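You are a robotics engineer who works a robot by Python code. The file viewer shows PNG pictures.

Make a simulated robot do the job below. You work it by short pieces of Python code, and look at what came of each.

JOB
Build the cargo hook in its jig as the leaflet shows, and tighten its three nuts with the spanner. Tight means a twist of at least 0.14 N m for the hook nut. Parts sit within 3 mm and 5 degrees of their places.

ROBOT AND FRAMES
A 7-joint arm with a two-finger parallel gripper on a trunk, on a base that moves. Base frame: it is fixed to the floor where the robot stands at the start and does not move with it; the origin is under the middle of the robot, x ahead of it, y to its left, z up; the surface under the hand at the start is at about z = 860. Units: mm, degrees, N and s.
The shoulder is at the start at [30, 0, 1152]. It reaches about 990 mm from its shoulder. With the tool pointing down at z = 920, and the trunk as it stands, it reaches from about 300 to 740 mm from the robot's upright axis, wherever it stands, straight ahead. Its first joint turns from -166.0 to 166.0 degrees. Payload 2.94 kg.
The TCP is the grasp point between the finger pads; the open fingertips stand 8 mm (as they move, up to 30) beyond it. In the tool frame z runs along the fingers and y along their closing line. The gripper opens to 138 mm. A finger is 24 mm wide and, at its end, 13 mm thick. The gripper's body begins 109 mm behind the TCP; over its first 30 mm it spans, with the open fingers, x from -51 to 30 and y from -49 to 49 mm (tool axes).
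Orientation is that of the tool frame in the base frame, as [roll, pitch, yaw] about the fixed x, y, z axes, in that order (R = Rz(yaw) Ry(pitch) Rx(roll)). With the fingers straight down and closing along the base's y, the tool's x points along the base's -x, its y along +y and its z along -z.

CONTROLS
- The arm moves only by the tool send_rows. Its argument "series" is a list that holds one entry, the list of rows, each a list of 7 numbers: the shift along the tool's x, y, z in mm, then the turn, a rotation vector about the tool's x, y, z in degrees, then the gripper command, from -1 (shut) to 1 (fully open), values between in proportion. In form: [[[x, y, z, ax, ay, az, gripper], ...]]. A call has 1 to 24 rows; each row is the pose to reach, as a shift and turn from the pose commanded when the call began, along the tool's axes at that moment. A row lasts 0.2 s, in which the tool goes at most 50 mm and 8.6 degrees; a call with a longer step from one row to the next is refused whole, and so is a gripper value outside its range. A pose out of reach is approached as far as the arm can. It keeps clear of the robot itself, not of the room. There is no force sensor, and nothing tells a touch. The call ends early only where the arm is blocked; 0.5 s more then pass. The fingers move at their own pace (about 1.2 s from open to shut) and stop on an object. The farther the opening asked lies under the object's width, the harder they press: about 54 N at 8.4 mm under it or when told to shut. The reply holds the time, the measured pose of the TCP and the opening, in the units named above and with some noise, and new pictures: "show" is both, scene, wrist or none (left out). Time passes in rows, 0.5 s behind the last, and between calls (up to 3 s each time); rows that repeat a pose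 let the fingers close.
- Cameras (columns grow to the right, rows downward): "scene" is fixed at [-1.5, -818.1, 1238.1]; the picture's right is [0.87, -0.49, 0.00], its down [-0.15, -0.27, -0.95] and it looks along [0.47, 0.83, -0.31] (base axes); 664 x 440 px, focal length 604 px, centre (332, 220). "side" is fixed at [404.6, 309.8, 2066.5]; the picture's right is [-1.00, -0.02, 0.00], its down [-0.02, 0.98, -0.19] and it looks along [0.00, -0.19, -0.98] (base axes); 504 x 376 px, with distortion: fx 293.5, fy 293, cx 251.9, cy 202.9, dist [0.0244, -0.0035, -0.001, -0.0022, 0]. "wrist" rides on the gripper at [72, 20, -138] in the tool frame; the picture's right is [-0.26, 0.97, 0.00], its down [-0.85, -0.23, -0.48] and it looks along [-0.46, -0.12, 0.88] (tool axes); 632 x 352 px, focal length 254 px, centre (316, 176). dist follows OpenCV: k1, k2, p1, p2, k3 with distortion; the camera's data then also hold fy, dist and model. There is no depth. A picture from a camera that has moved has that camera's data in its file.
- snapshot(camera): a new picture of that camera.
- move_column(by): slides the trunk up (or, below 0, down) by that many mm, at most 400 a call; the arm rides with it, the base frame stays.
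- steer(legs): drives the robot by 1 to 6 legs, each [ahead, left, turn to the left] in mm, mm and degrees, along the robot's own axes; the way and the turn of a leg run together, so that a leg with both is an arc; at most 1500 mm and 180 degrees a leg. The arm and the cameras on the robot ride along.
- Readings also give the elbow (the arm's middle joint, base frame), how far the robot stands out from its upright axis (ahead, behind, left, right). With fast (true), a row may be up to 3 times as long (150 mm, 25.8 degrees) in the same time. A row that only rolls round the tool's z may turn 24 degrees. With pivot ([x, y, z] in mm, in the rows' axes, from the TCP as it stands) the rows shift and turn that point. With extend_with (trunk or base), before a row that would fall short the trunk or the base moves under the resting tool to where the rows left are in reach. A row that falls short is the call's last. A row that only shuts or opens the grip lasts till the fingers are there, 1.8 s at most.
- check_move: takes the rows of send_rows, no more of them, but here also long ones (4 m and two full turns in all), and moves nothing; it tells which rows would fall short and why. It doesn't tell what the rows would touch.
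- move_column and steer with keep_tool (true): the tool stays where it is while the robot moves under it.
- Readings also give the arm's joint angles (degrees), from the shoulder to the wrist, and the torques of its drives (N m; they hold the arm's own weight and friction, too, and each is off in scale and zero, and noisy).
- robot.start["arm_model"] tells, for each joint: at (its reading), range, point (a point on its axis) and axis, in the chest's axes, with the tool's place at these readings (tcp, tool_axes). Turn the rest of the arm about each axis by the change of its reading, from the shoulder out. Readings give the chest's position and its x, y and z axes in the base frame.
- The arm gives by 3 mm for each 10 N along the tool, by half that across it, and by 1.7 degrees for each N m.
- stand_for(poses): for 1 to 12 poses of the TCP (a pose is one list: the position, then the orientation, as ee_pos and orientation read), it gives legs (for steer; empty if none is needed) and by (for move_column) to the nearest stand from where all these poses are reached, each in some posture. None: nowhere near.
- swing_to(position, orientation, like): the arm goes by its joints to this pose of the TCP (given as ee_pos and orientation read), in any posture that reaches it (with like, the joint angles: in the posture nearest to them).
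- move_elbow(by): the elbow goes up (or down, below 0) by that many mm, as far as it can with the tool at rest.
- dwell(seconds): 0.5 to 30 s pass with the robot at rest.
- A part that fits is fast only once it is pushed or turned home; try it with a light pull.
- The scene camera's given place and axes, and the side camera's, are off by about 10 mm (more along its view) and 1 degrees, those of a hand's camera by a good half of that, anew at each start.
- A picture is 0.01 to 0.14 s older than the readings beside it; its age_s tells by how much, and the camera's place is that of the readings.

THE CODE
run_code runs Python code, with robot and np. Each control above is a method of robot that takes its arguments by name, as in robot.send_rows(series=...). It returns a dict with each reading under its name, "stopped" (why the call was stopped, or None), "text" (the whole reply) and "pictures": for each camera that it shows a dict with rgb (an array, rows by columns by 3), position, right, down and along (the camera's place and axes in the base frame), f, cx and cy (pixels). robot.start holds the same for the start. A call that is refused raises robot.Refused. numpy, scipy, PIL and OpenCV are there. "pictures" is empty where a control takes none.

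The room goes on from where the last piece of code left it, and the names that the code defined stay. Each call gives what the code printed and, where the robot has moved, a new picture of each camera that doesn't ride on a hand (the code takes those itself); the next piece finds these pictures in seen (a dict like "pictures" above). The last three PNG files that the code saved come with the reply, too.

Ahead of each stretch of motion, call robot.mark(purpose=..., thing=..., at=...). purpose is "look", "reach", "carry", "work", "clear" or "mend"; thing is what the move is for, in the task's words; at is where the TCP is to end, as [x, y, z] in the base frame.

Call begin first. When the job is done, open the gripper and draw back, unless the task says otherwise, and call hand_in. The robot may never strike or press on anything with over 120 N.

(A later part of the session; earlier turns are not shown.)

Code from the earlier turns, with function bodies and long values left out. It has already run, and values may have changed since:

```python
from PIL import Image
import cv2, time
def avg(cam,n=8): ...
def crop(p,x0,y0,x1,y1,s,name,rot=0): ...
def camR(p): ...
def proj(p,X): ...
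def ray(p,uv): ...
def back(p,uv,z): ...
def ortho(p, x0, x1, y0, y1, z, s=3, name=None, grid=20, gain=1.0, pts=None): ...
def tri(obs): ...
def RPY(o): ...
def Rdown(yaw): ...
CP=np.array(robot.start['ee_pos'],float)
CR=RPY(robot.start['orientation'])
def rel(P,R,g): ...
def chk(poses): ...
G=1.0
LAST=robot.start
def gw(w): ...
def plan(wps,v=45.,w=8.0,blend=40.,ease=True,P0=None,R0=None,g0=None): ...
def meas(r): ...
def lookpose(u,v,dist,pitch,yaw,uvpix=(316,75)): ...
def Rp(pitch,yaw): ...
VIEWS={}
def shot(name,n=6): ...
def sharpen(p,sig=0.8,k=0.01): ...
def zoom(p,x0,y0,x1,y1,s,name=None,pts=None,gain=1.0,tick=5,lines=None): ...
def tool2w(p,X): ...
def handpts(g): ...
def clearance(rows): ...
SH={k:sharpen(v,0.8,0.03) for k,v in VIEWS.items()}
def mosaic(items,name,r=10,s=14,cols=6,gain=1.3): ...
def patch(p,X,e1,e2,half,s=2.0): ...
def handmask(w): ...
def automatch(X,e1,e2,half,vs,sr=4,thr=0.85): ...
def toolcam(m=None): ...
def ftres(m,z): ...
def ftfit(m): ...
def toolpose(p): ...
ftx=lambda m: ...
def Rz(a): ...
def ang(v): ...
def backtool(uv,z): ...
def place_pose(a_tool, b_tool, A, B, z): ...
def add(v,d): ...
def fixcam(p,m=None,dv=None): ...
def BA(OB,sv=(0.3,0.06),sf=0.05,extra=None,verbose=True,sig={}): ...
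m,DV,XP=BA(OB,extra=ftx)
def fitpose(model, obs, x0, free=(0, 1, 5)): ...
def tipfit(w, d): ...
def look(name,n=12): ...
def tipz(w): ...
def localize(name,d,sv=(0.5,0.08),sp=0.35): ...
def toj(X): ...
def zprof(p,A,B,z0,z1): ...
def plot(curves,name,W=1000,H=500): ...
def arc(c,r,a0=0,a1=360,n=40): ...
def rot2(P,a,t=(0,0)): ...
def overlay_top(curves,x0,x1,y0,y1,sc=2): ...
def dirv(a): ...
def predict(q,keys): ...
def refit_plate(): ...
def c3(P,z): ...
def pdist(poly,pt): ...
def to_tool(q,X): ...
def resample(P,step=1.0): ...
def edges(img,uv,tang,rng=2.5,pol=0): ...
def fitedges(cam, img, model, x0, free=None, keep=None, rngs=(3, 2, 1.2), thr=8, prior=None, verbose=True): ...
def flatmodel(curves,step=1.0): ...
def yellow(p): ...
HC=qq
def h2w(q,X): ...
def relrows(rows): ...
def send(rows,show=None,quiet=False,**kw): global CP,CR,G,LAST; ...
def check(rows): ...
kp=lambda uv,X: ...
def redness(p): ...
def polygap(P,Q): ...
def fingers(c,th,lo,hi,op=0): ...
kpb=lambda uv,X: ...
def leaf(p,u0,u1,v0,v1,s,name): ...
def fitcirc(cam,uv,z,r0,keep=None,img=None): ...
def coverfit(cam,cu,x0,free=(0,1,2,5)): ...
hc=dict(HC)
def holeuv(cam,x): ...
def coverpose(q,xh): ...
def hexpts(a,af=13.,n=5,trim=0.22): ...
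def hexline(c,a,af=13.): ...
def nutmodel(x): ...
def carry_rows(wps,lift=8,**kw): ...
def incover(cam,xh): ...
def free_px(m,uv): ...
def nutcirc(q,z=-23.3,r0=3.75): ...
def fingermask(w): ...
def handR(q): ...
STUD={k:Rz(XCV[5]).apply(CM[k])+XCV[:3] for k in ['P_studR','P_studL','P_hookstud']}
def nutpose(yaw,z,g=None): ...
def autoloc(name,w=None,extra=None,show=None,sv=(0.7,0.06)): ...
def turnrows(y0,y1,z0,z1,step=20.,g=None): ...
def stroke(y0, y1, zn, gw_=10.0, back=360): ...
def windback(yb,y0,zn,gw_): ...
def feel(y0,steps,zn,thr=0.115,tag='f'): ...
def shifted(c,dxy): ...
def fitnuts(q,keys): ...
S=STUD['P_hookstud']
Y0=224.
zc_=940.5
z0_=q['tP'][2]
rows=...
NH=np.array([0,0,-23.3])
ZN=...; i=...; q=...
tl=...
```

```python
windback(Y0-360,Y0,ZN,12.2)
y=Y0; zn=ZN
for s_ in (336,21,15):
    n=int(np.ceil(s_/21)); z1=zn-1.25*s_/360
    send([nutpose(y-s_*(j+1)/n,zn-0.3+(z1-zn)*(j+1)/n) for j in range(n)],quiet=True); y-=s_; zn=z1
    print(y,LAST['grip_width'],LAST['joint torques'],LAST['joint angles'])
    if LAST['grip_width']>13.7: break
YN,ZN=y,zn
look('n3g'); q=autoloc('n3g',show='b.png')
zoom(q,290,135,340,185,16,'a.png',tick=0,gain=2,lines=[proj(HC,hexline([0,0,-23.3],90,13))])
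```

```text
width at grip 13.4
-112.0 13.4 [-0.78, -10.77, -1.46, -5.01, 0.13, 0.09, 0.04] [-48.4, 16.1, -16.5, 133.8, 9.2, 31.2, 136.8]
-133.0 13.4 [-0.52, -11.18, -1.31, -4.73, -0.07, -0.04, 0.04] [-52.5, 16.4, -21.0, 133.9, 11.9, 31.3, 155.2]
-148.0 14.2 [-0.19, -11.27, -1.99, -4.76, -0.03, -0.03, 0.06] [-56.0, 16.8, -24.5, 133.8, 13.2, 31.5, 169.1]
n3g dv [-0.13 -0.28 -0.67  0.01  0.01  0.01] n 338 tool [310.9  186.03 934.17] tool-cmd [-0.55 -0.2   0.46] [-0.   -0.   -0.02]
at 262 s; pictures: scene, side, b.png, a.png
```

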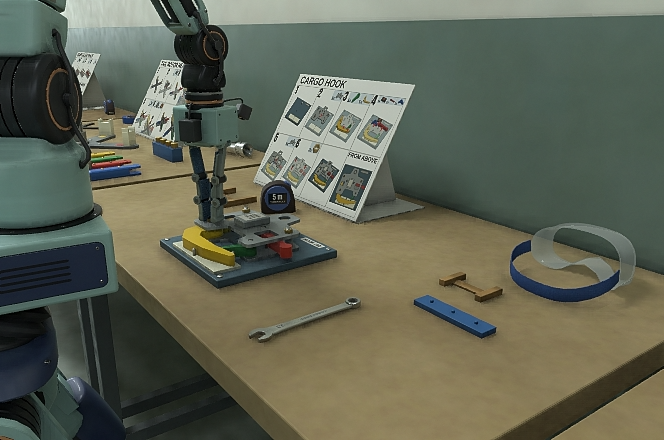

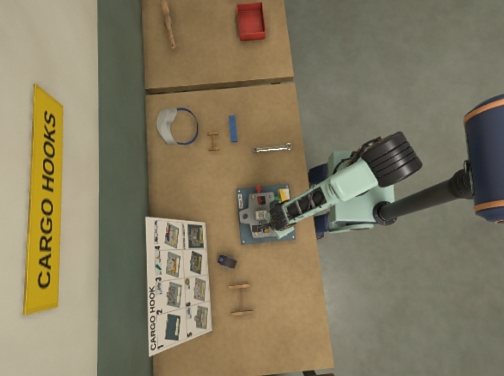

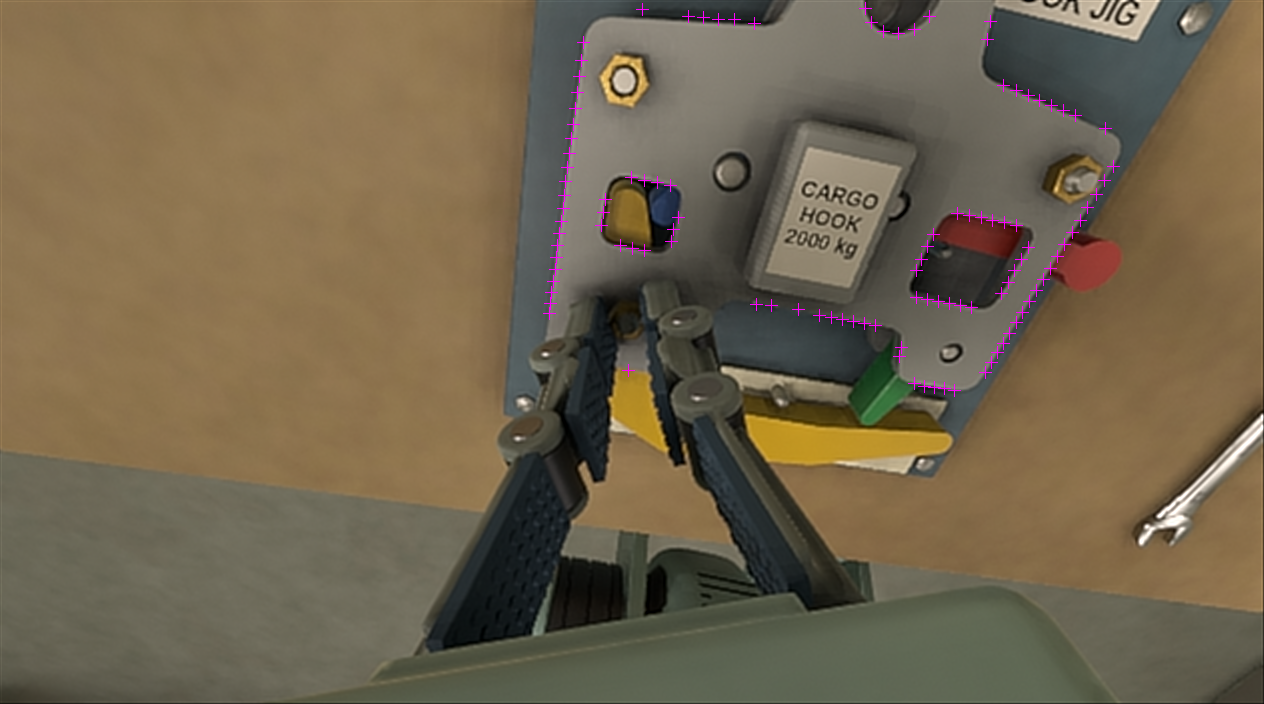

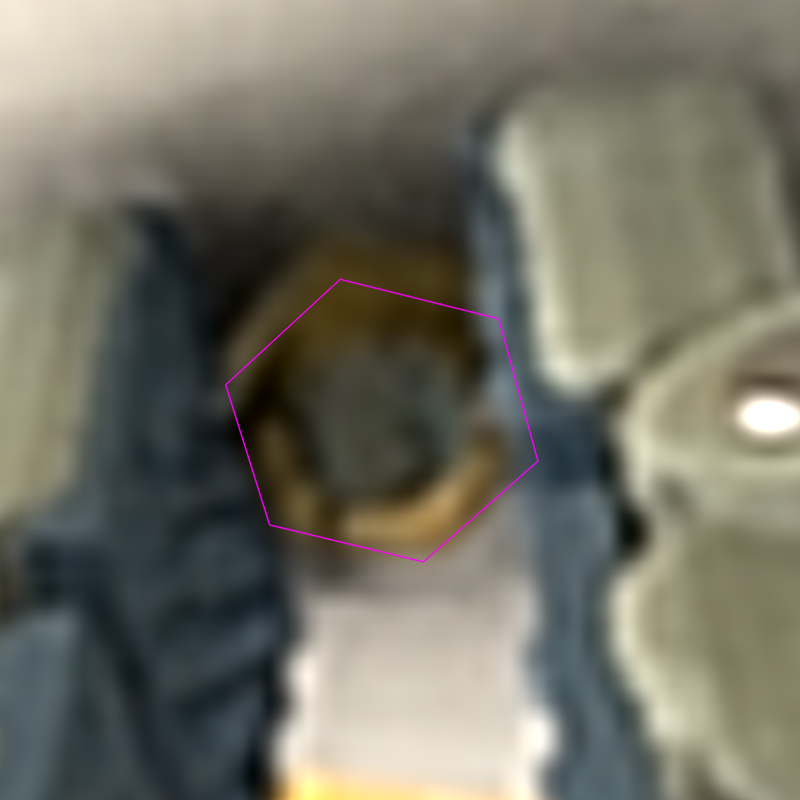

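```python
def cam(n): return fixcam(SH[n],None,DV.get(n))
cand=[]
for n in SH:
    try:
        c=cam(n)
        if 'ee' not in SH[n]: continue
        for lab,X in (('ring',[399.6,-155.5,869]),('open',[252,-178,865])):
            v=np.array(X)-c['position']
            if v@np.array(c['along'])<20: continue
            u_=proj(c,X)[0]
            if 8<u_[0]<624 and 8<u_[1]<330: cand.append((lab,round(float(np.linalg.norm(v))),n,u_.round(0).tolist(),round(float(np.degrees(np.arccos(-v[2]/np.linalg.norm(v)))))))
    except Exception as e: print(n,e)
for c_ in sorted(cand)[:60]: print(c_)
pc=fixcam(sharpen(avg('scene',24),0.7,0.02))
zoom(pc,240,285,370,350,10,'a.png',tick=0)
```

```text
('open', 261, 'red2', [85.0, 138.0], 46)
('open', 277, 'red3', [105.0, 131.0], 43)
('open', 286, 'red1', [113.0, 119.0], 41)
('open', 336, 'green4', [38.0, 191.0], 55)
('open', 352, 'green3', [65.0, 177.0], 51)
('open', 368, 'n2b', [495.0, 296.0], 61)
('open', 376, 'n2a', [486.0, 285.0], 59)
('open', 382, 'n3b', [479.0, 313.0], 62)
('open', 383, 'n1d', [582.0, 176.0], 53)
('open', 391, 'n3a', [471.0, 300.0], 60)
('open', 403, 'n1k', [489.0, 275.0], 57)
('open', 403, 'n1l', [491.0, 275.0], 57)
('open', 404, 'n1j', [489.0, 273.0], 57)
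('open', 405, 'n1h', [488.0, 273.0], 57)
('open', 405, 'n1i', [488.0, 273.0], 57)
('open', 406, 'n1f', [488.0, 271.0], 57)
('open', 407, 'n1e', [487.0, 271.0], 57)
('open', 419, 'sol1', [300.0, 321.0], 59)
('open', 425, 'n1g', [283.0, 321.0], 59)
('open', 435, 'red4', [275.0, 318.0], 58)
('open', 442, 'start', [369.0, 100.0], 17)
('open', 465, 'n3g', [586.0, 266.0], 62)
('open', 476, 'n3f2', [531.0, 299.0], 63)
('open', 477, 'n3f0', [529.0, 298.0], 63)
('open', 478, 'n3d', [526.0, 296.0], 62)
('open', 478, 'n3e', [527.0, 297.0], 62)
('open', 478, 'n3f1', [528.0, 300.0], 63)
('open', 482, 'n3c', [521.0, 291.0], 62)
('open', 508, 'n2g', [576.0, 296.0], 65)
('open', 519, 'n2f2', [518.0, 325.0], 65)
('open', 520, 'n2f0', [516.0, 324.0], 65)
('open', 520, 'n2f1', [517.0, 324.0], 65)
('open', 521, 'n2e', [514.0, 323.0], 65)
('open', 522, 'n2d', [513.0, 321.0], 65)
('open', 525, 'n2c', [510.0, 317.0], 64)
('ring', 206, 'red3', [238.0, 11.0], 15)
('ring', 219, 'red1', [246.0, 9.0], 14)
('ring', 221, 'n1b', [454.0, 156.0], 37)
('ring', 221, 'n1c', [455.0, 157.0], 37)
('ring', 241, 'n1a', [442.0, 145.0], 34)
('ring', 284, 'green2', [542.0, 208.0], 53)
('ring', 286, 'n2b', [367.0, 279.0], 52)
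('ring', 296, 'n2a', [364.0, 268.0], 50)
('ring', 302, 'n1d', [570.0, 37.0], 41)
('ring', 305, 'n3b', [355.0, 298.0], 55)
('ring', 307, 'green1', [513.0, 181.0], 47)
('ring', 316, 'n3a', [353.0, 285.0], 52)
('ring', 322, 'n1k', [540.0, 170.0], 48)
('ring', 322, 'n1l', [541.0, 170.0], 49)
('ring', 323, 'n1j', [539.0, 169.0], 48)
('ring', 324, 'n1h', [537.0, 168.0], 48)
('ring', 324, 'n1i', [538.0, 169.0], 48)
('ring', 326, 'n1e', [535.0, 168.0], 48)
('ring', 326, 'n1f', [536.0, 168.0], 48)
('ring', 345, 'green4', [173.0, 284.0], 57)
('ring', 355, 'sol2', [184.0, 319.0], 61)
('ring', 361, 'green3', [184.0, 265.0], 53)
('ring', 366, 'n1g', [377.0, 286.0], 53)
('ring', 373, 'red5', [376.0, 314.0], 58)
('ring', 378, 'sol1', [198.0, 286.0], 56)
at 262 s; pictures: a.png
```

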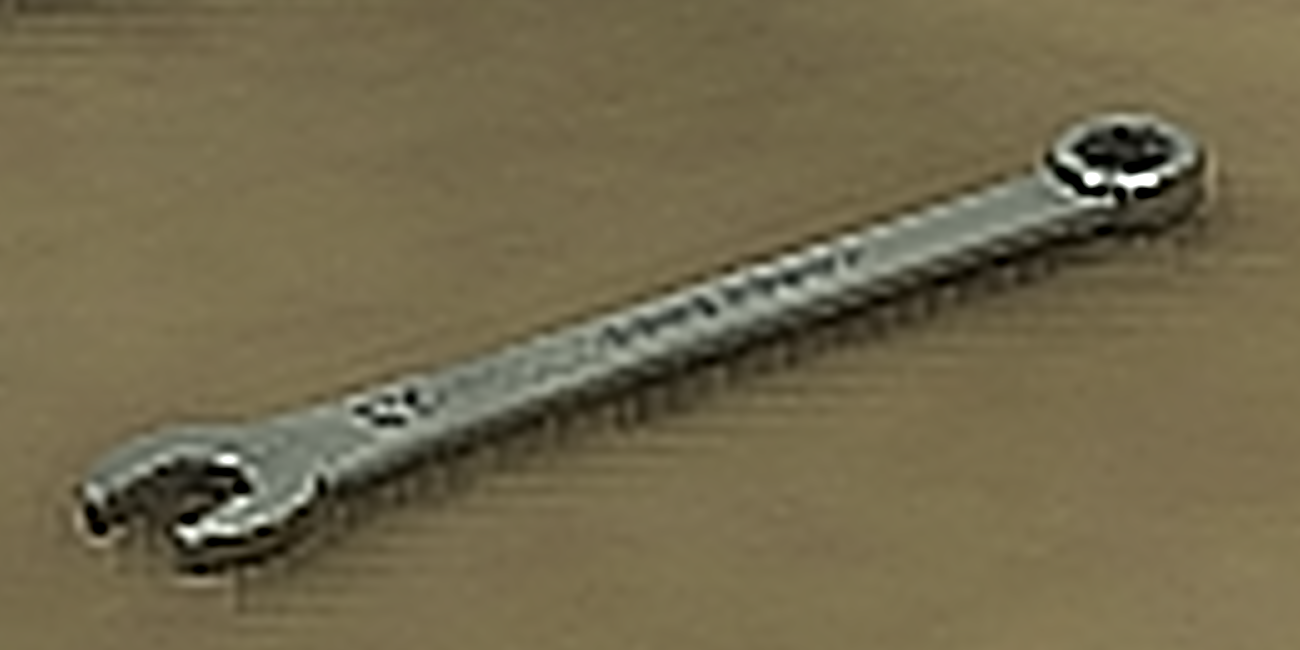

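```python
t1=[ortho(cam(n),225,275,-203,-153,866.5,8,None,grid=10,gain=1.0) for n in ('red2','red3','red1')]
t2=[ortho(cam(n),375,425,-180,-130,869,8,None,grid=10,gain=1.0) for n in ('red3','n1b','n1a')]
Image.fromarray(np.vstack([np.hstack(t1),np.hstack(t2)])).save('a.png')
t=[np.rot90(ortho(cam(n),225,420,-200,-135,866.5,6,None,grid=0),-1) for n in ('red3','n1d','n1a')]
Image.fromarray(np.vstack(t)).save('b.png')
mosaic([(cam(n),proj(cam(n),X)[0],n) for n,X in (('red3',[399.6,-155.5,869]),('n1b',[399.6,-155.5,869]),('n1d',[399.6,-155.5,869]),('red2',[248,-178,866]),('red3',[248,-178,866]),('n1d',[248,-178,866]))],'c.png',r=22,s=9,cols=3,gain=1.0)
```

```text
at 262 s; pictures: a.png, b.png, c.png
```

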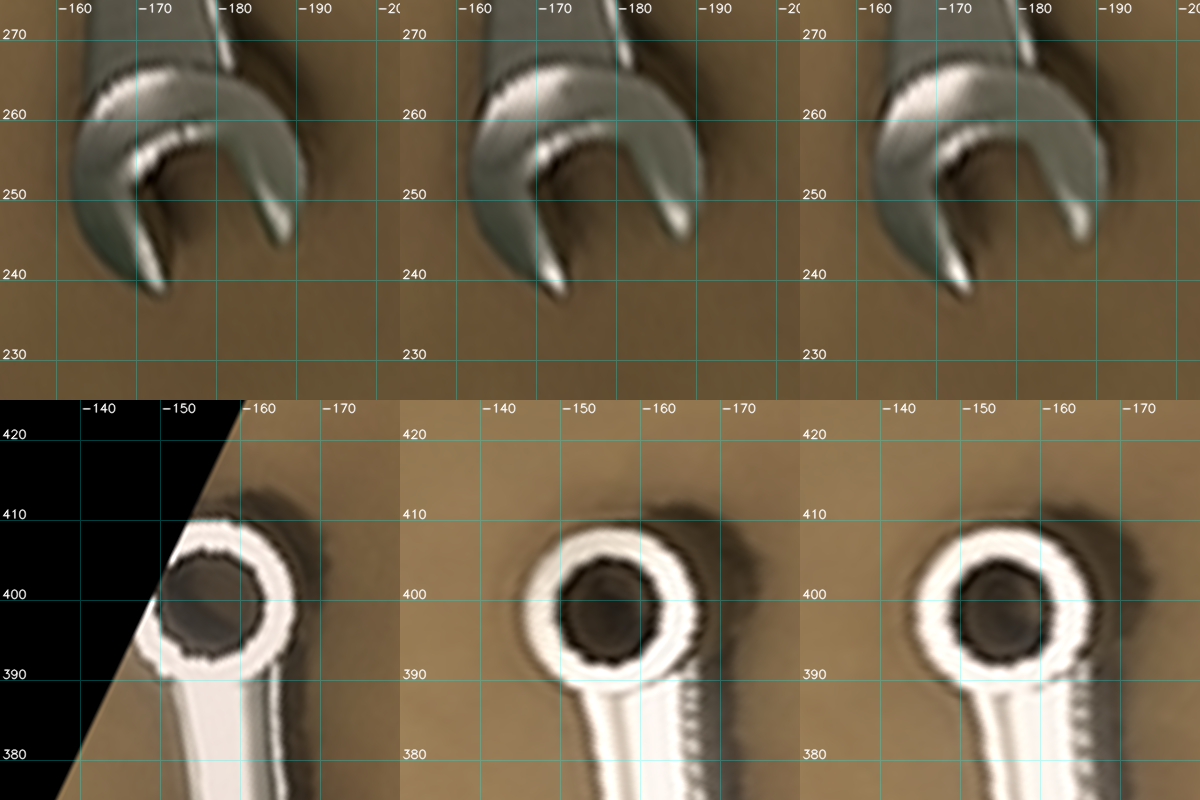

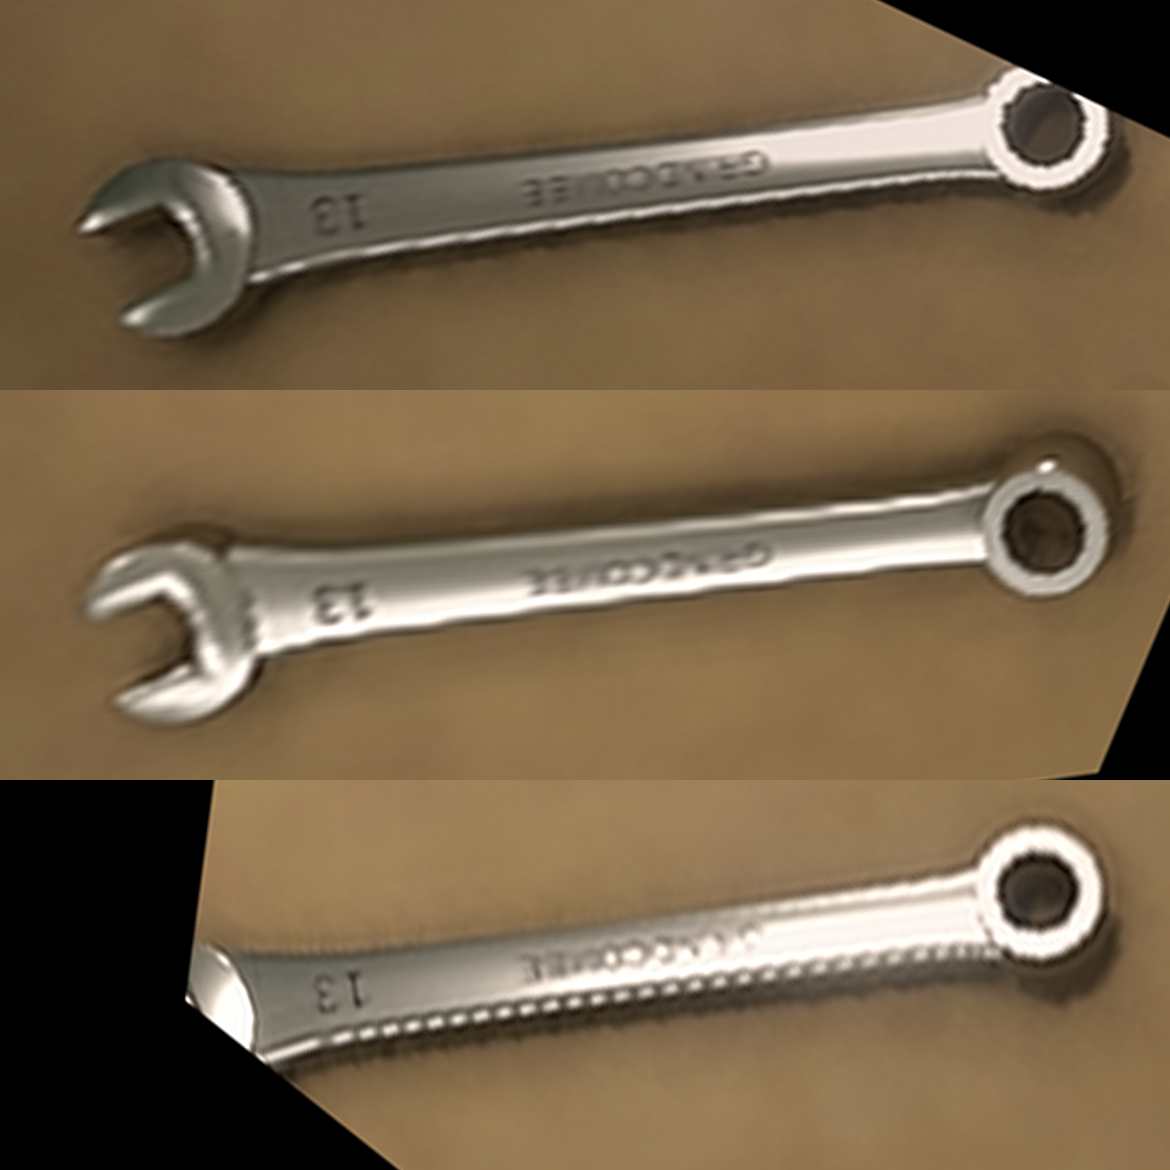

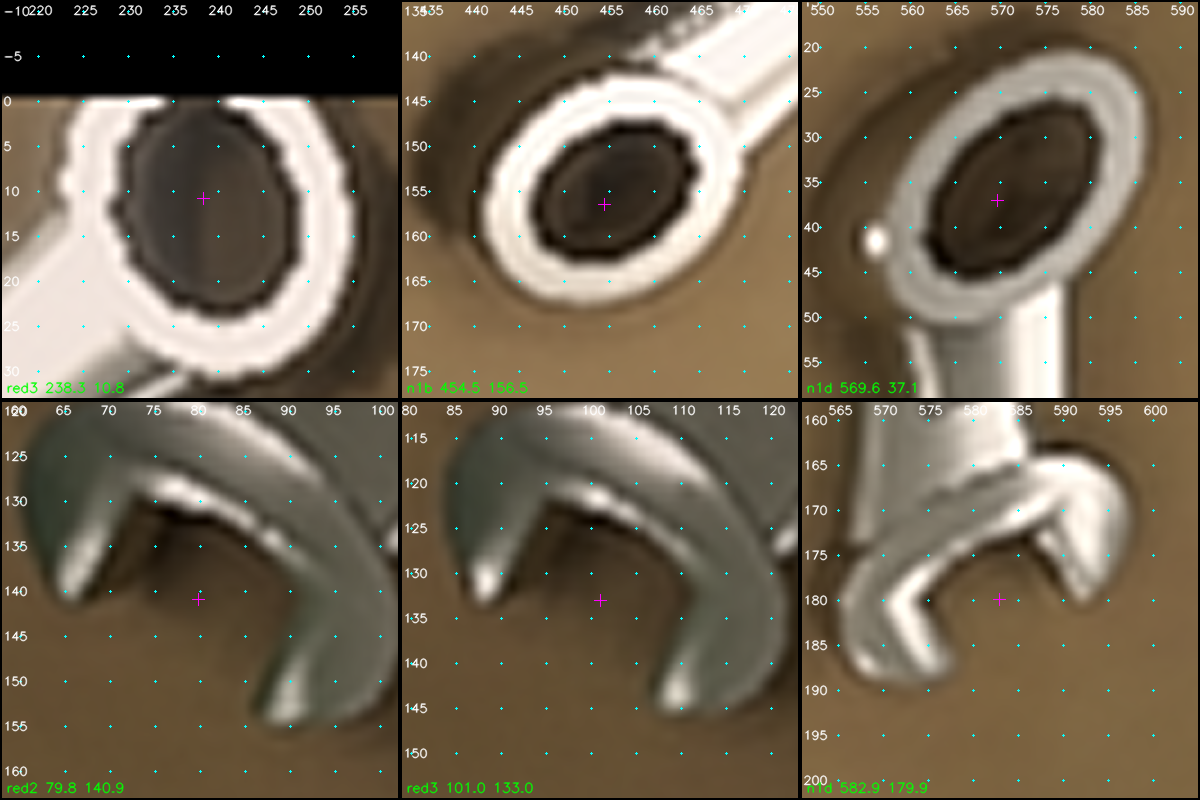

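```python
robot.mark(purpose='clear',thing='third nut',at=[311,186,958])
send([(CP,CR,gw(21))],quiet=True)
RH=Rp(0,7.8); PH=np.array([301.5,-169.0,910.])
P0=CP.copy()
rows=[(P0+[0,0,10],Rp(0,-143),gw(22)),(P0+[0,0,26],Rp(0,-130),gw(24))]
rows+=plan([([335,110,966],Rp(0,-100),gw(26)),([345,-30,960],Rp(0,-42),gw(28)),(PH+[5,14,24],Rp(0,3),gw(28)),(PH,RH,gw(28))],v=42,w=18,blend=25,ease=False,P0=rows[-1][0],R0=rows[-1][1],g0=gw(24))
a,b=rows[-2],rows[-1]; rows.insert(-1,(0.2*a[0]+0.8*b[0],RH,gw(28)))
print(len(rows),[r_[0].round(0).tolist() for r_ in rows]); ck=check(rows); print(ck)
if 'every row' in ck:
    robot.mark(purpose='reach',thing='spanner',at=[301,-169,890])
    send(rows,fast=True)
    q=look('sp1'); zoom(q,0,0,632,352,2,'a.png',tick=0)
    Image.fromarray(np.rot90(ortho(q,225,420,-205,-135,866.5,7,None,grid=10),-1)).save('b.png'); print(q['tP']-CP)
```

```text
13 [[311.0, 186.0, 944.0], [311.0, 186.0, 960.0], [323.0, 150.0, 963.0], [333.0, 113.0, 965.0], [337.0, 76.0, 965.0], [340.0, 37.0, 963.0], [343.0, -1.0, 961.0], [342.0, -38.0, 958.0], [331.0, -74.0, 951.0], [320.0, -110.0, 943.0], [309.0, -146.0, 936.0], [303.0, -164.0, 915.0], [302.0, -169.0, 910.0]]
every row is in reach
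t 265.7 cmd [ 301.5 -169.   910. ] err [ 0.1 -0.9  2.3] rot err [-0.11  0.09  0.  ] w 27.5 
  q [16.8, 17.9, -16.3, 137.5, 11.2, 25.6, -50.4] tq [-0.77, -11.48, -1.42, -3.76, -0.01, -0.05, 0.06] chest [-0.3, -0.5, 1152.4]
[-0.4  -0.66  1.28]
at 266 s; pictures: scene, side, a.png, b.png
```

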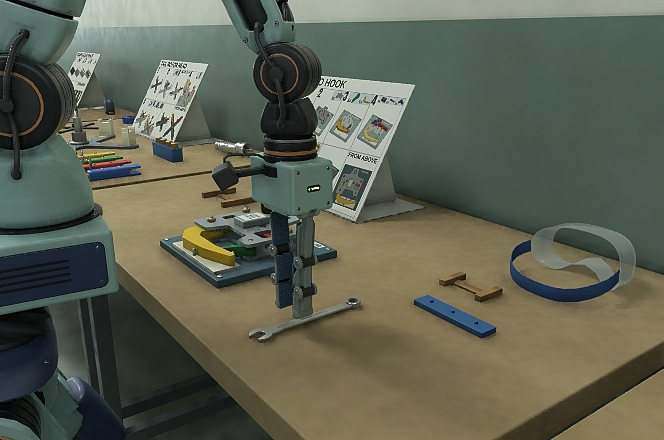

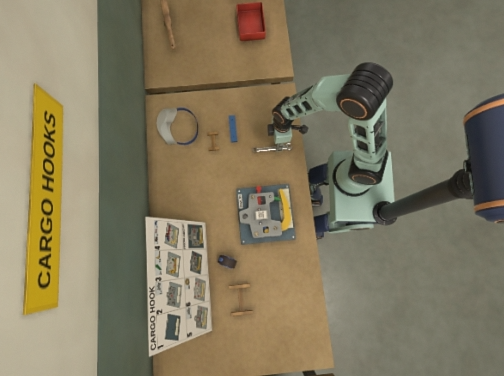

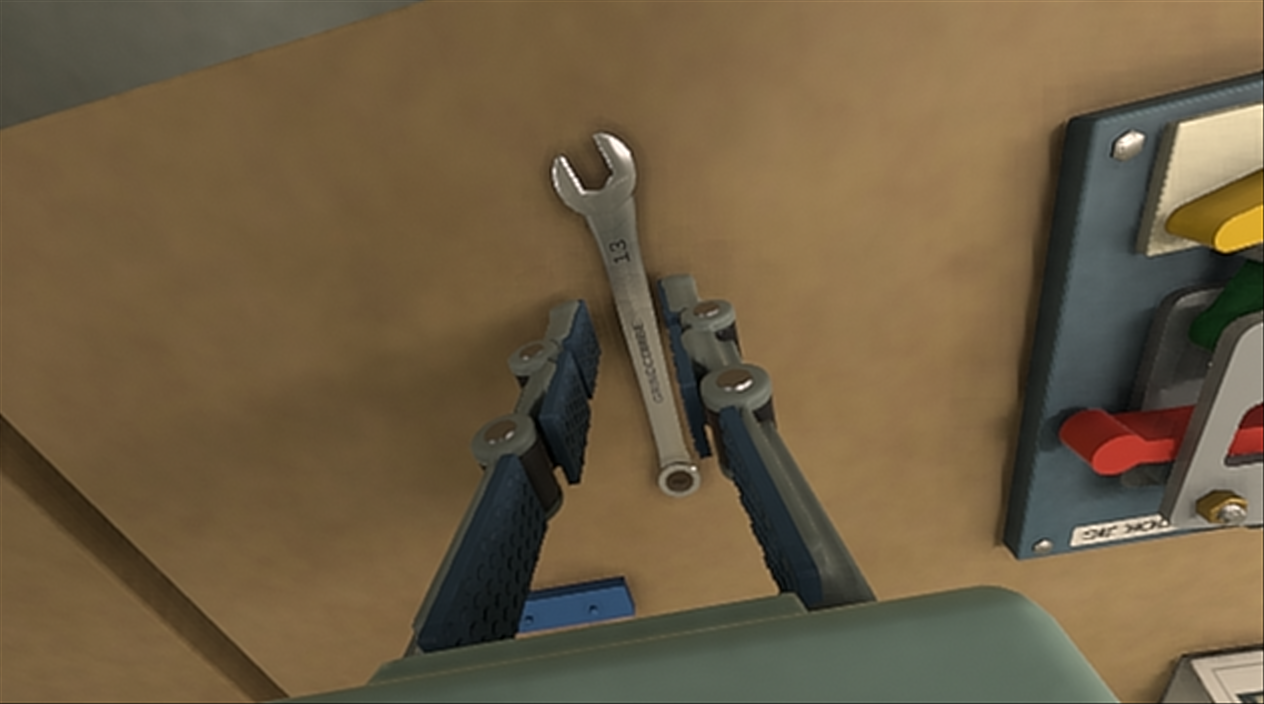

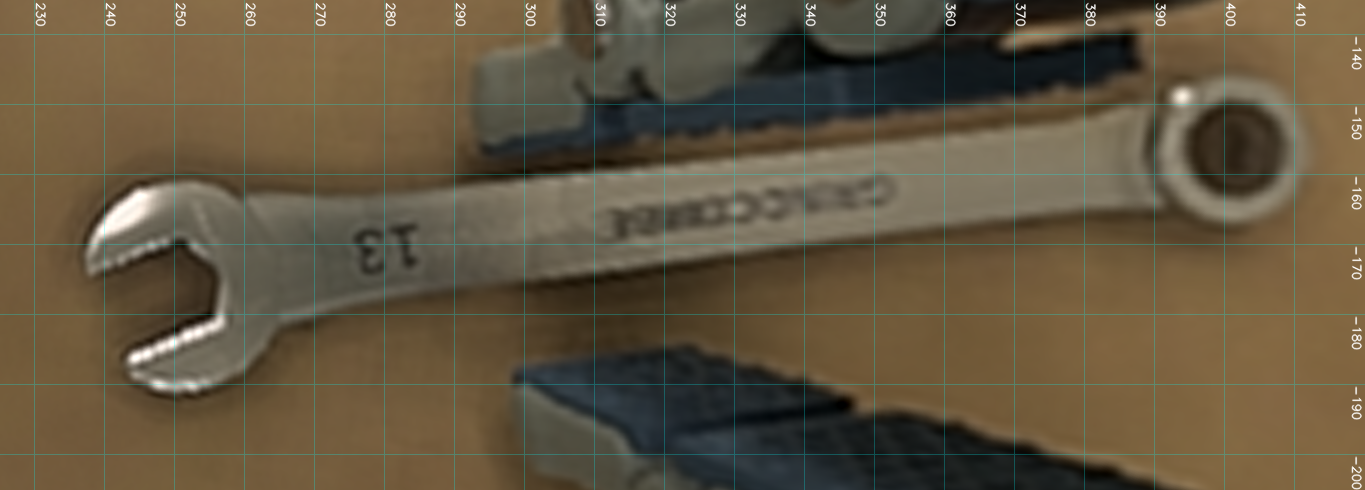

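```python
q=look('sp1',n=24)
a=ortho(q,232,272,-196,-156,866.5,20,None,grid=5); b=zoom(q,268,60,326,118,13.8,None,tick=5)[:800,:800]
Image.fromarray(np.hstack([a,b])).save('a.png')
# heights by matching the lettering between views
def ncc_z(ca,cb,x0,x1,y0,y1,zs):
    out=[]
    for z in zs:
        A=ortho(ca,x0,x1,y0,y1,z,4,None,grid=0).astype(np.float32).mean(2); B=ortho(cb,x0-2,x1+2,y0-2,y1+2,z,4,None,grid=0).astype(np.float32).mean(2)
        f=lambda I: cv2.GaussianBlur(I,(0,0),1.2)-cv2.GaussianBlur(I,(0,0),5)
        r=cv2.matchTemplate(f(B),f(A),cv2.TM_CCOEFF_NORMED); i=np.unravel_index(r.argmax(),r.shape); out.append((z,round(float(r.max()),2),(8-i[0])/4,(8-i[1])/4))
    return out
for n in ('red3','red1','n1d','n1a'):
    print(n,ncc_z(q,cam(n),274,287,-175.5,-166.5,[864,865,866,867,868]))
pc=fixcam(sharpen(avg('scene',24),0.7,0.02))
zoom(pc,240,295,330,350,14,'b.png',tick=5)
```

```text
red3 [(864, 0.87, np.float64(-1.5), np.float64(0.25)), (865, 0.85, np.float64(-0.5), np.float64(0.25)), (866, 0.83, np.float64(0.75), np.float64(0.0)), (867, 0.8, np.float64(1.75), np.float64(-0.25)), (868, 0.42, np.float64(2.0), np.float64(-0.5))]
red1 [(864, 0.87, np.float64(-1.25), np.float64(0.0)), (865, 0.85, np.float64(-0.25), np.float64(-0.25)), (866, 0.82, np.float64(0.75), np.float64(-0.25)), (867, 0.82, np.float64(1.75), np.float64(-0.5)), (868, 0.46, np.float64(2.0), np.float64(-0.75))]
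n1d [(864, 0.69, np.float64(-1.25), np.float64(-2.0)), (865, 0.66, np.float64(0.0), np.float64(-1.25)), (866, 0.6, np.float64(1.25), np.float64(-0.25)), (867, 0.55, np.float64(2.0), np.float64(0.5)), (868, 0.27, np.float64(-2.0), np.float64(0.25))]
n1a [(864, 0.81, np.float64(-1.5), np.float64(1.75)), (865, 0.82, np.float64(-0.25), np.float64(1.25)), (866, 0.82, np.float64(0.75), np.float64(0.5)), (867, 0.82, np.float64(1.75), np.float64(0.0)), (868, 0.32, np.float64(2.0), np.float64(-0.75))]
at 266 s; pictures: a.png, b.png
```

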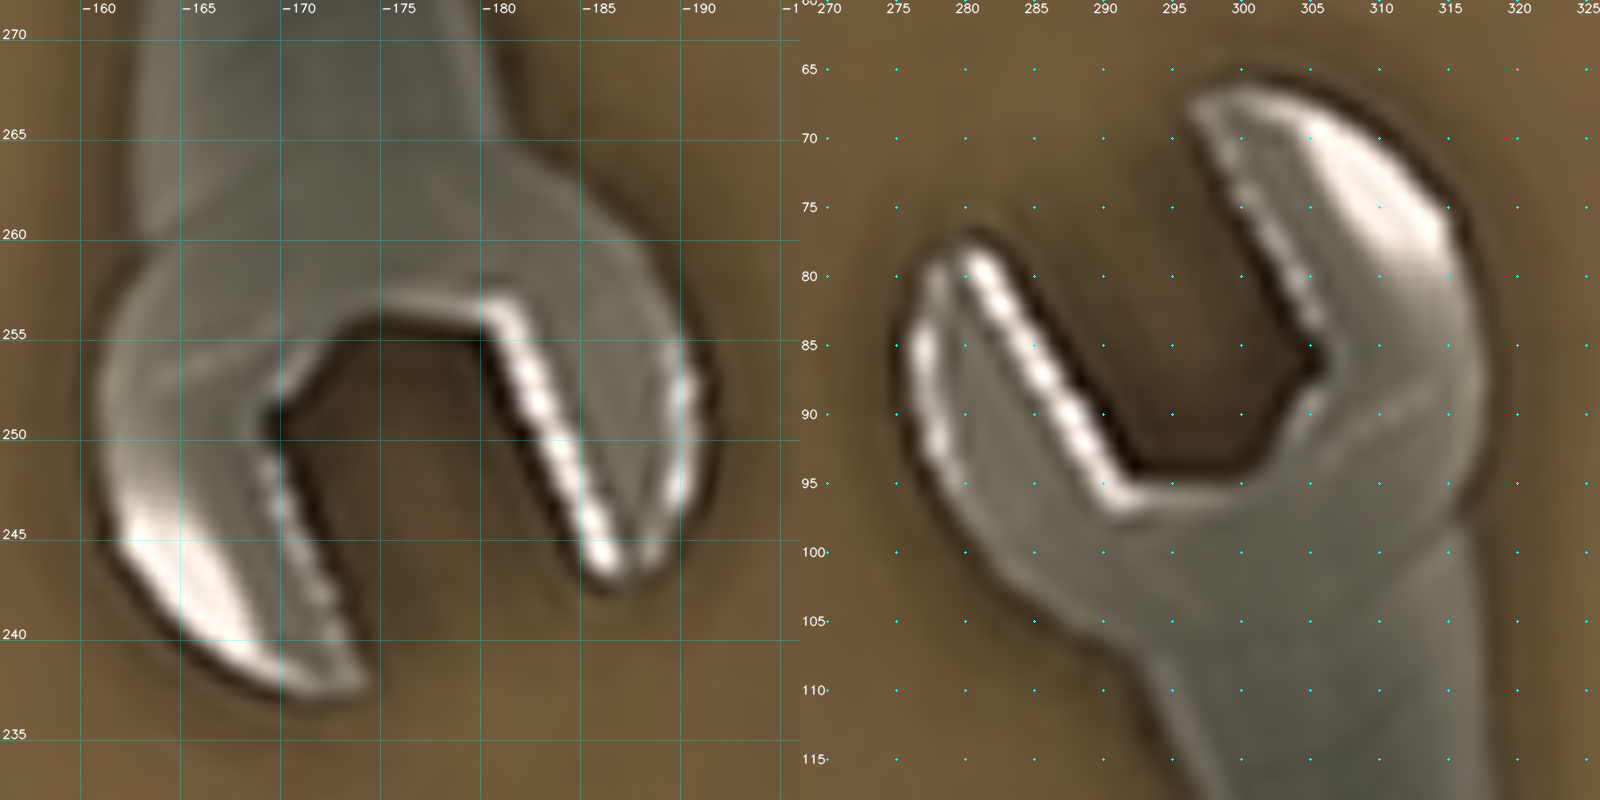

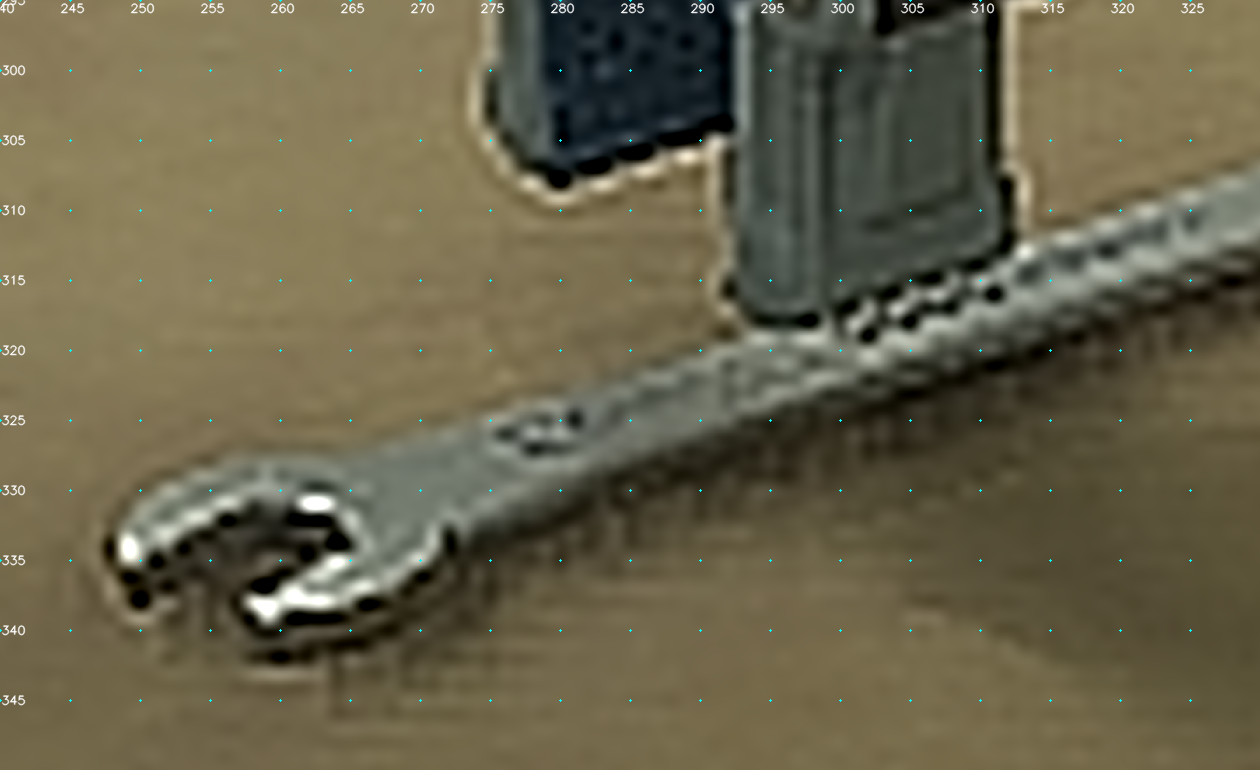

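```python
SPAN0=dict(jaw=np.array([248.,-177.]),ring=np.array([399.3,-156.2]))
RH=Rp(0,6.9); P1=np.array([301.7,-167.1,888.6])
send(plan([(np.r_[P1[:2],901],RH,gw(25)),(P1,RH,gw(22))],v=8,blend=3))
q=look('sp2',n=8); print(q['tP'])
send([(P1,RH,gw(4))])
PICK=(P1.copy(),RH)
q=look('sp3',n=16); print(q['tP']); hc['rgb']=q['rgb']
a=np.rot90(ortho(hc,-75,120,-25,25,-23.5,7,None,grid=10),-1); Image.fromarray(a).save('a.png')
pc=fixcam(sharpen(avg('scene',16),0.7,0.02))
zoom(pc,240,295,330,350,14,'b.png',tick=0)
```

```text
t 267.4 cmd [ 301.7 -167.1  888.6] err [ 0.6 -0.5  1.7] rot err [-0.11  0.09  0.  ] w 21.8 
  q [18.3, 21.6, -14.4, 137.8, 13.7, 21.7, -51.4] tq [0.01, -12.17, -1.07, -3.32, 0.11, -0.07, -0.03] chest [-0.4, -0.5, 1152.4]
[ 301.54 -167.55  889.78]
t 268.2 cmd [ 301.7 -167.1  888.6] err [ 0.5 -0.6  1.6] rot err [-0.11  0.09  0.  ] w 15.1 
  q [18.3, 21.6, -14.4, 137.9, 13.7, 21.7, -51.4] tq [-0.43, -11.7, -1.2, -3.59, 0.07, 0.06, 0.03] chest [-0.3, -0.5, 1152.4]
[ 301.49 -167.63  889.73]
at 268 s; pictures: scene, side, a.png, b.png
```

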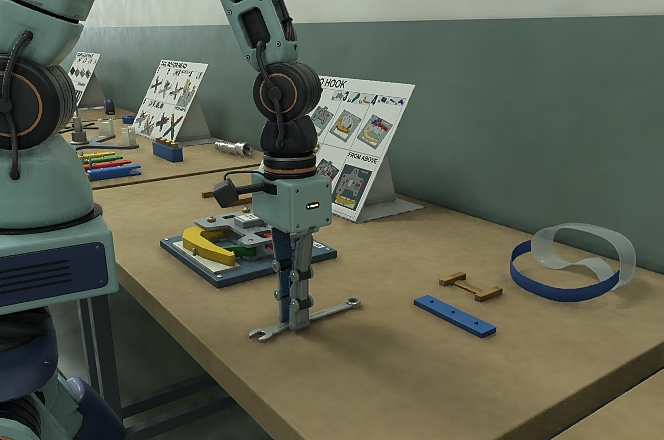

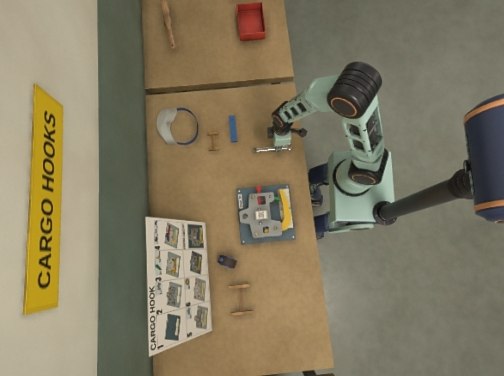

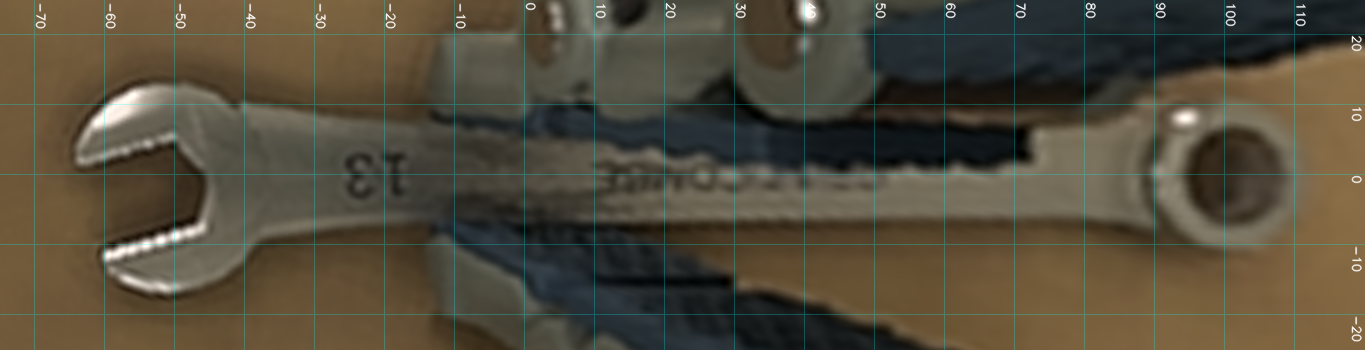

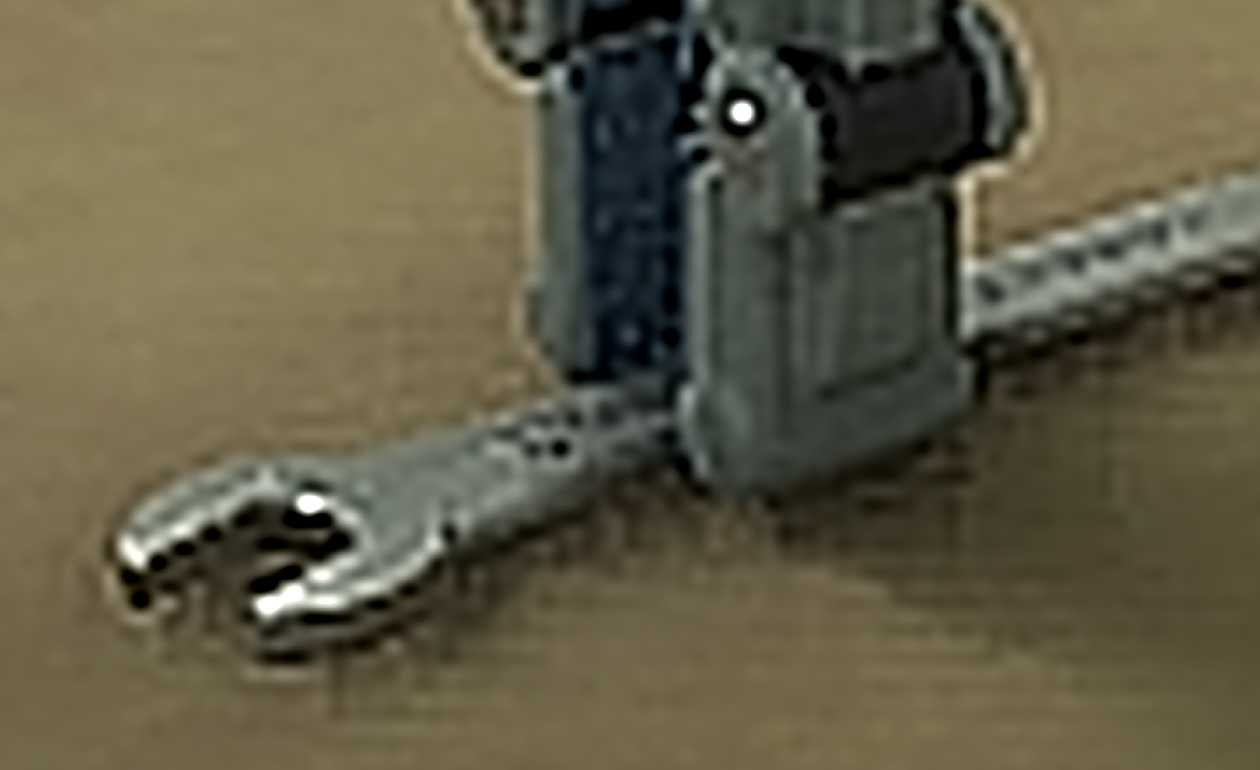

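```python
def jawprof(name,z=-26.3,a=15.,c0=(-53.7,-2.7),ss=(-7.5,-5,-2.5,0,2.5),plotname=None):
    h=dict(HC); u=dirv(a)[:2]; n=np.array([-u[1],u[0]]); t=np.arange(-11,11,0.05); out=[]
    raw=VIEWS[name]['rgb'].astype(np.float32)
    for s_ in ss:
        pr=0
        for ds in np.linspace(-1,1,5):
            X=c3(np.array(c0)+(s_+ds)*u+t[:,None]*n,z); uv=proj(h,X).astype(np.float32)
            pr=pr+cv2.remap(raw,uv[:,0][None],uv[:,1][None],cv2.INTER_CUBIC)[0]/5
        out.append(pr)
    return t,out
t,prs=jawprof('sp3')
im=np.full((700,1320,3),255,np.uint8)
for i,pr in enumerate(prs):
    col=[(255,0,0),(255,140,0),(0,160,0),(0,0,255),(160,0,160)][i]
    cv2.polylines(im,[np.c_[(t+11)*60,690-pr[:,2]*2.7].astype(np.int32)],False,col,1,cv2.LINE_AA)
    b=pr[:,2]; g=np.gradient(b); l=t[t<0][np.argmin(g[t<0])]; m_=(t>4)&(t<7.6); r_=t[m_][np.argmax(g[m_])]; print(i,l.round(2),r_.round(2),'mid',((l+r_)/2).round(2),'gap',(r_-l).round(2))
for v in range(-10,11): cv2.line(im,((v+11)*60,0),((v+11)*60,700),(200,200,200),1); cv2.putText(im,str(v),((v+11)*60+2,14),0,0.45,(0,0,0),1)
Image.fromarray(im).save('a.png')
NA={}
for k,names,a0 in (('P_studR',('n3g','n3c','n2c','sp1'),46),('P_studL',('n3g','n3c','n3e'),2.5)):
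    for n in names:
        c=cam(n); x,e=fitedges(c,c['rgb'],nutmodel,[*STUD[k][:2],911.0,a0,13.0],free=(0,1,3),rngs=(1.5,1.0),verbose=False); print(k,n,(x[:2]-STUD[k][:2]).round(2),x[3].round(1))
mosaic([(cam(n),proj(cam(n),STUD[k]+[0,0,6.5])[0],n,[proj(cam(n),hexline(STUD[k]+[0,0,6.5],a0))]) for k,n,a0 in (('P_studR','n3g',46),('P_studR','n3c',46),('P_studL','n3g',2.5))],'b.png',r=18,s=12,cols=3)
```

```text
0 -6.8 5.95 mid -0.42 gap 12.75
1 -6.8 5.85 mid -0.47 gap 12.65
2 -6.65 5.95 mid -0.35 gap 12.6
3 -6.55 6.25 mid -0.15 gap 12.8
4 -6.65 5.9 mid -0.37 gap 12.55
P_studR n3g [-0.42  0.81] 47.2
P_studR n3c [-0.36  1.02] 48.2
P_studR n2c [ 1.28 -0.72] 42.8
P_studR sp1 [-0.5  -0.47] 43.8
P_studL n3g [-0.02  0.31] 3.2
P_studL n3c [0.   0.04] 3.9
P_studL n3e [0.23 0.06] 3.9
at 268 s; pictures: a.png, b.png
```

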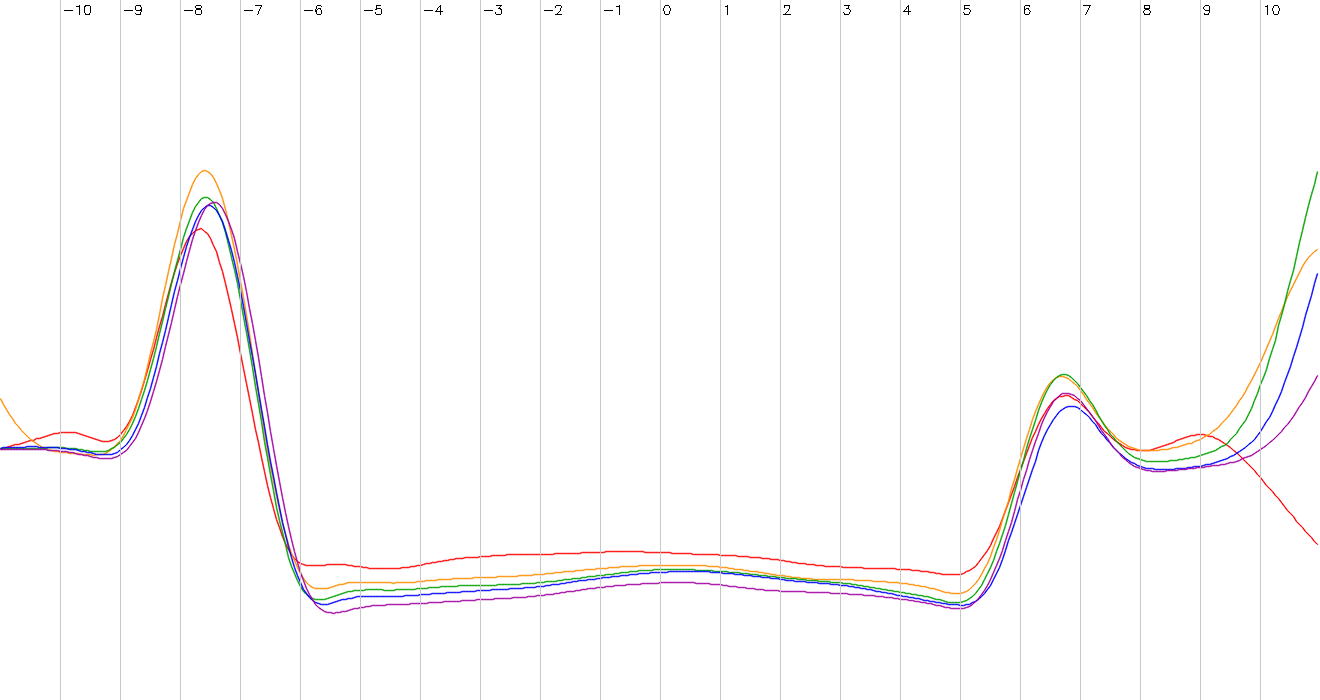

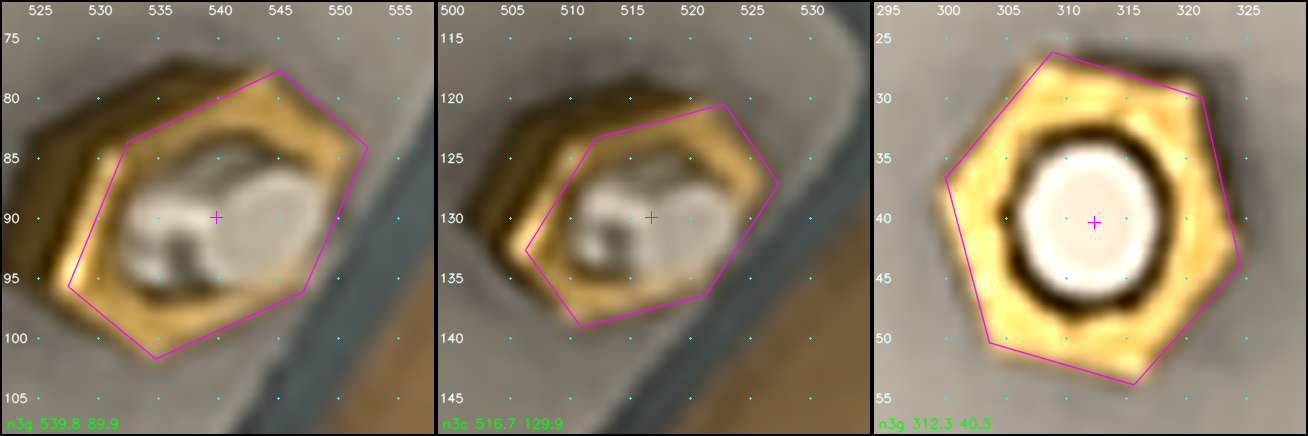

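```python
JAW=np.array([-53.66,-2.85,0]); JA=15.5; ZW=934.0
def sppose(S,slot,dist,z=None,c=(0,0),g=None):
    yaw=slot-JA; P=np.r_[S[:2],0]+np.r_[c[0],c[1],0]+dist*np.r_[dirv(slot)[:2],0]-Rz(yaw).apply(JAW); P[2]=ZW if z is None else z
    return (P,Rp(0,yaw),G if g is None else g)
S=STUD['P_studR']; slot=16.; cor=np.array([0.3,0.5])
a1=sppose(S,slot,27,950,cor); a2=sppose(S,slot,21,ZW,cor); a3=sppose(S,slot,15.5,ZW,cor)
rows=[(CP+[0,0,5],CR,G)]
rows+=plan([(CP+[0,0,30],CR,G),([400,-40,958],Rp(0,3),G),a1],v=36,blend=20,ease=False,P0=rows[-1][0])
rows+=plan([a2,a3],v=8,blend=3,ease=False,P0=a1[0],R0=a1[1])
print(len(rows),[r_[0].round(0).tolist() for r_ in rows],check(rows))
robot.mark(purpose='carry',thing='spanner',at=[round(v) for v in sppose(S,slot,0)[0]])
send(rows)
q=look('sr1',n=16); hc['rgb']=q['rgb']
zoom(q,0,0,632,352,2,'a.png',tick=0)
Image.fromarray(np.rot90(ortho(hc,-85,-35,-28,18,-23.7,20,None,grid=5),-1)).save('b.png')
```

```text
14 [[302.0, -167.0, 894.0], [307.0, -161.0, 920.0], [326.0, -136.0, 928.0], [346.0, -110.0, 936.0], [365.0, -85.0, 944.0], [385.0, -59.0, 952.0], [405.0, -34.0, 957.0], [424.0, -7.0, 956.0], [444.0, 19.0, 954.0], [463.0, 46.0, 952.0], [483.0, 72.0, 950.0], [480.0, 72.0, 943.0], [478.0, 71.0, 936.0], [472.0, 69.0, 934.0]] every row is in reach
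t 271.4 cmd [471.89  69.24 934.  ] err [ 0.41 -1.14  1.8 ] rot err [-0.   0.2  0.1] w 15.1 
  q [-19.8, 28.2, -13.3, 112.6, 9.7, 40.4, 0.1] tq [-0.64, -15.94, -1.63, -6.17, -0.02, 0.11, 0.05] chest [-0.3, -0.5, 1151.6]
at 271 s; pictures: scene, side, a.png, b.png
```

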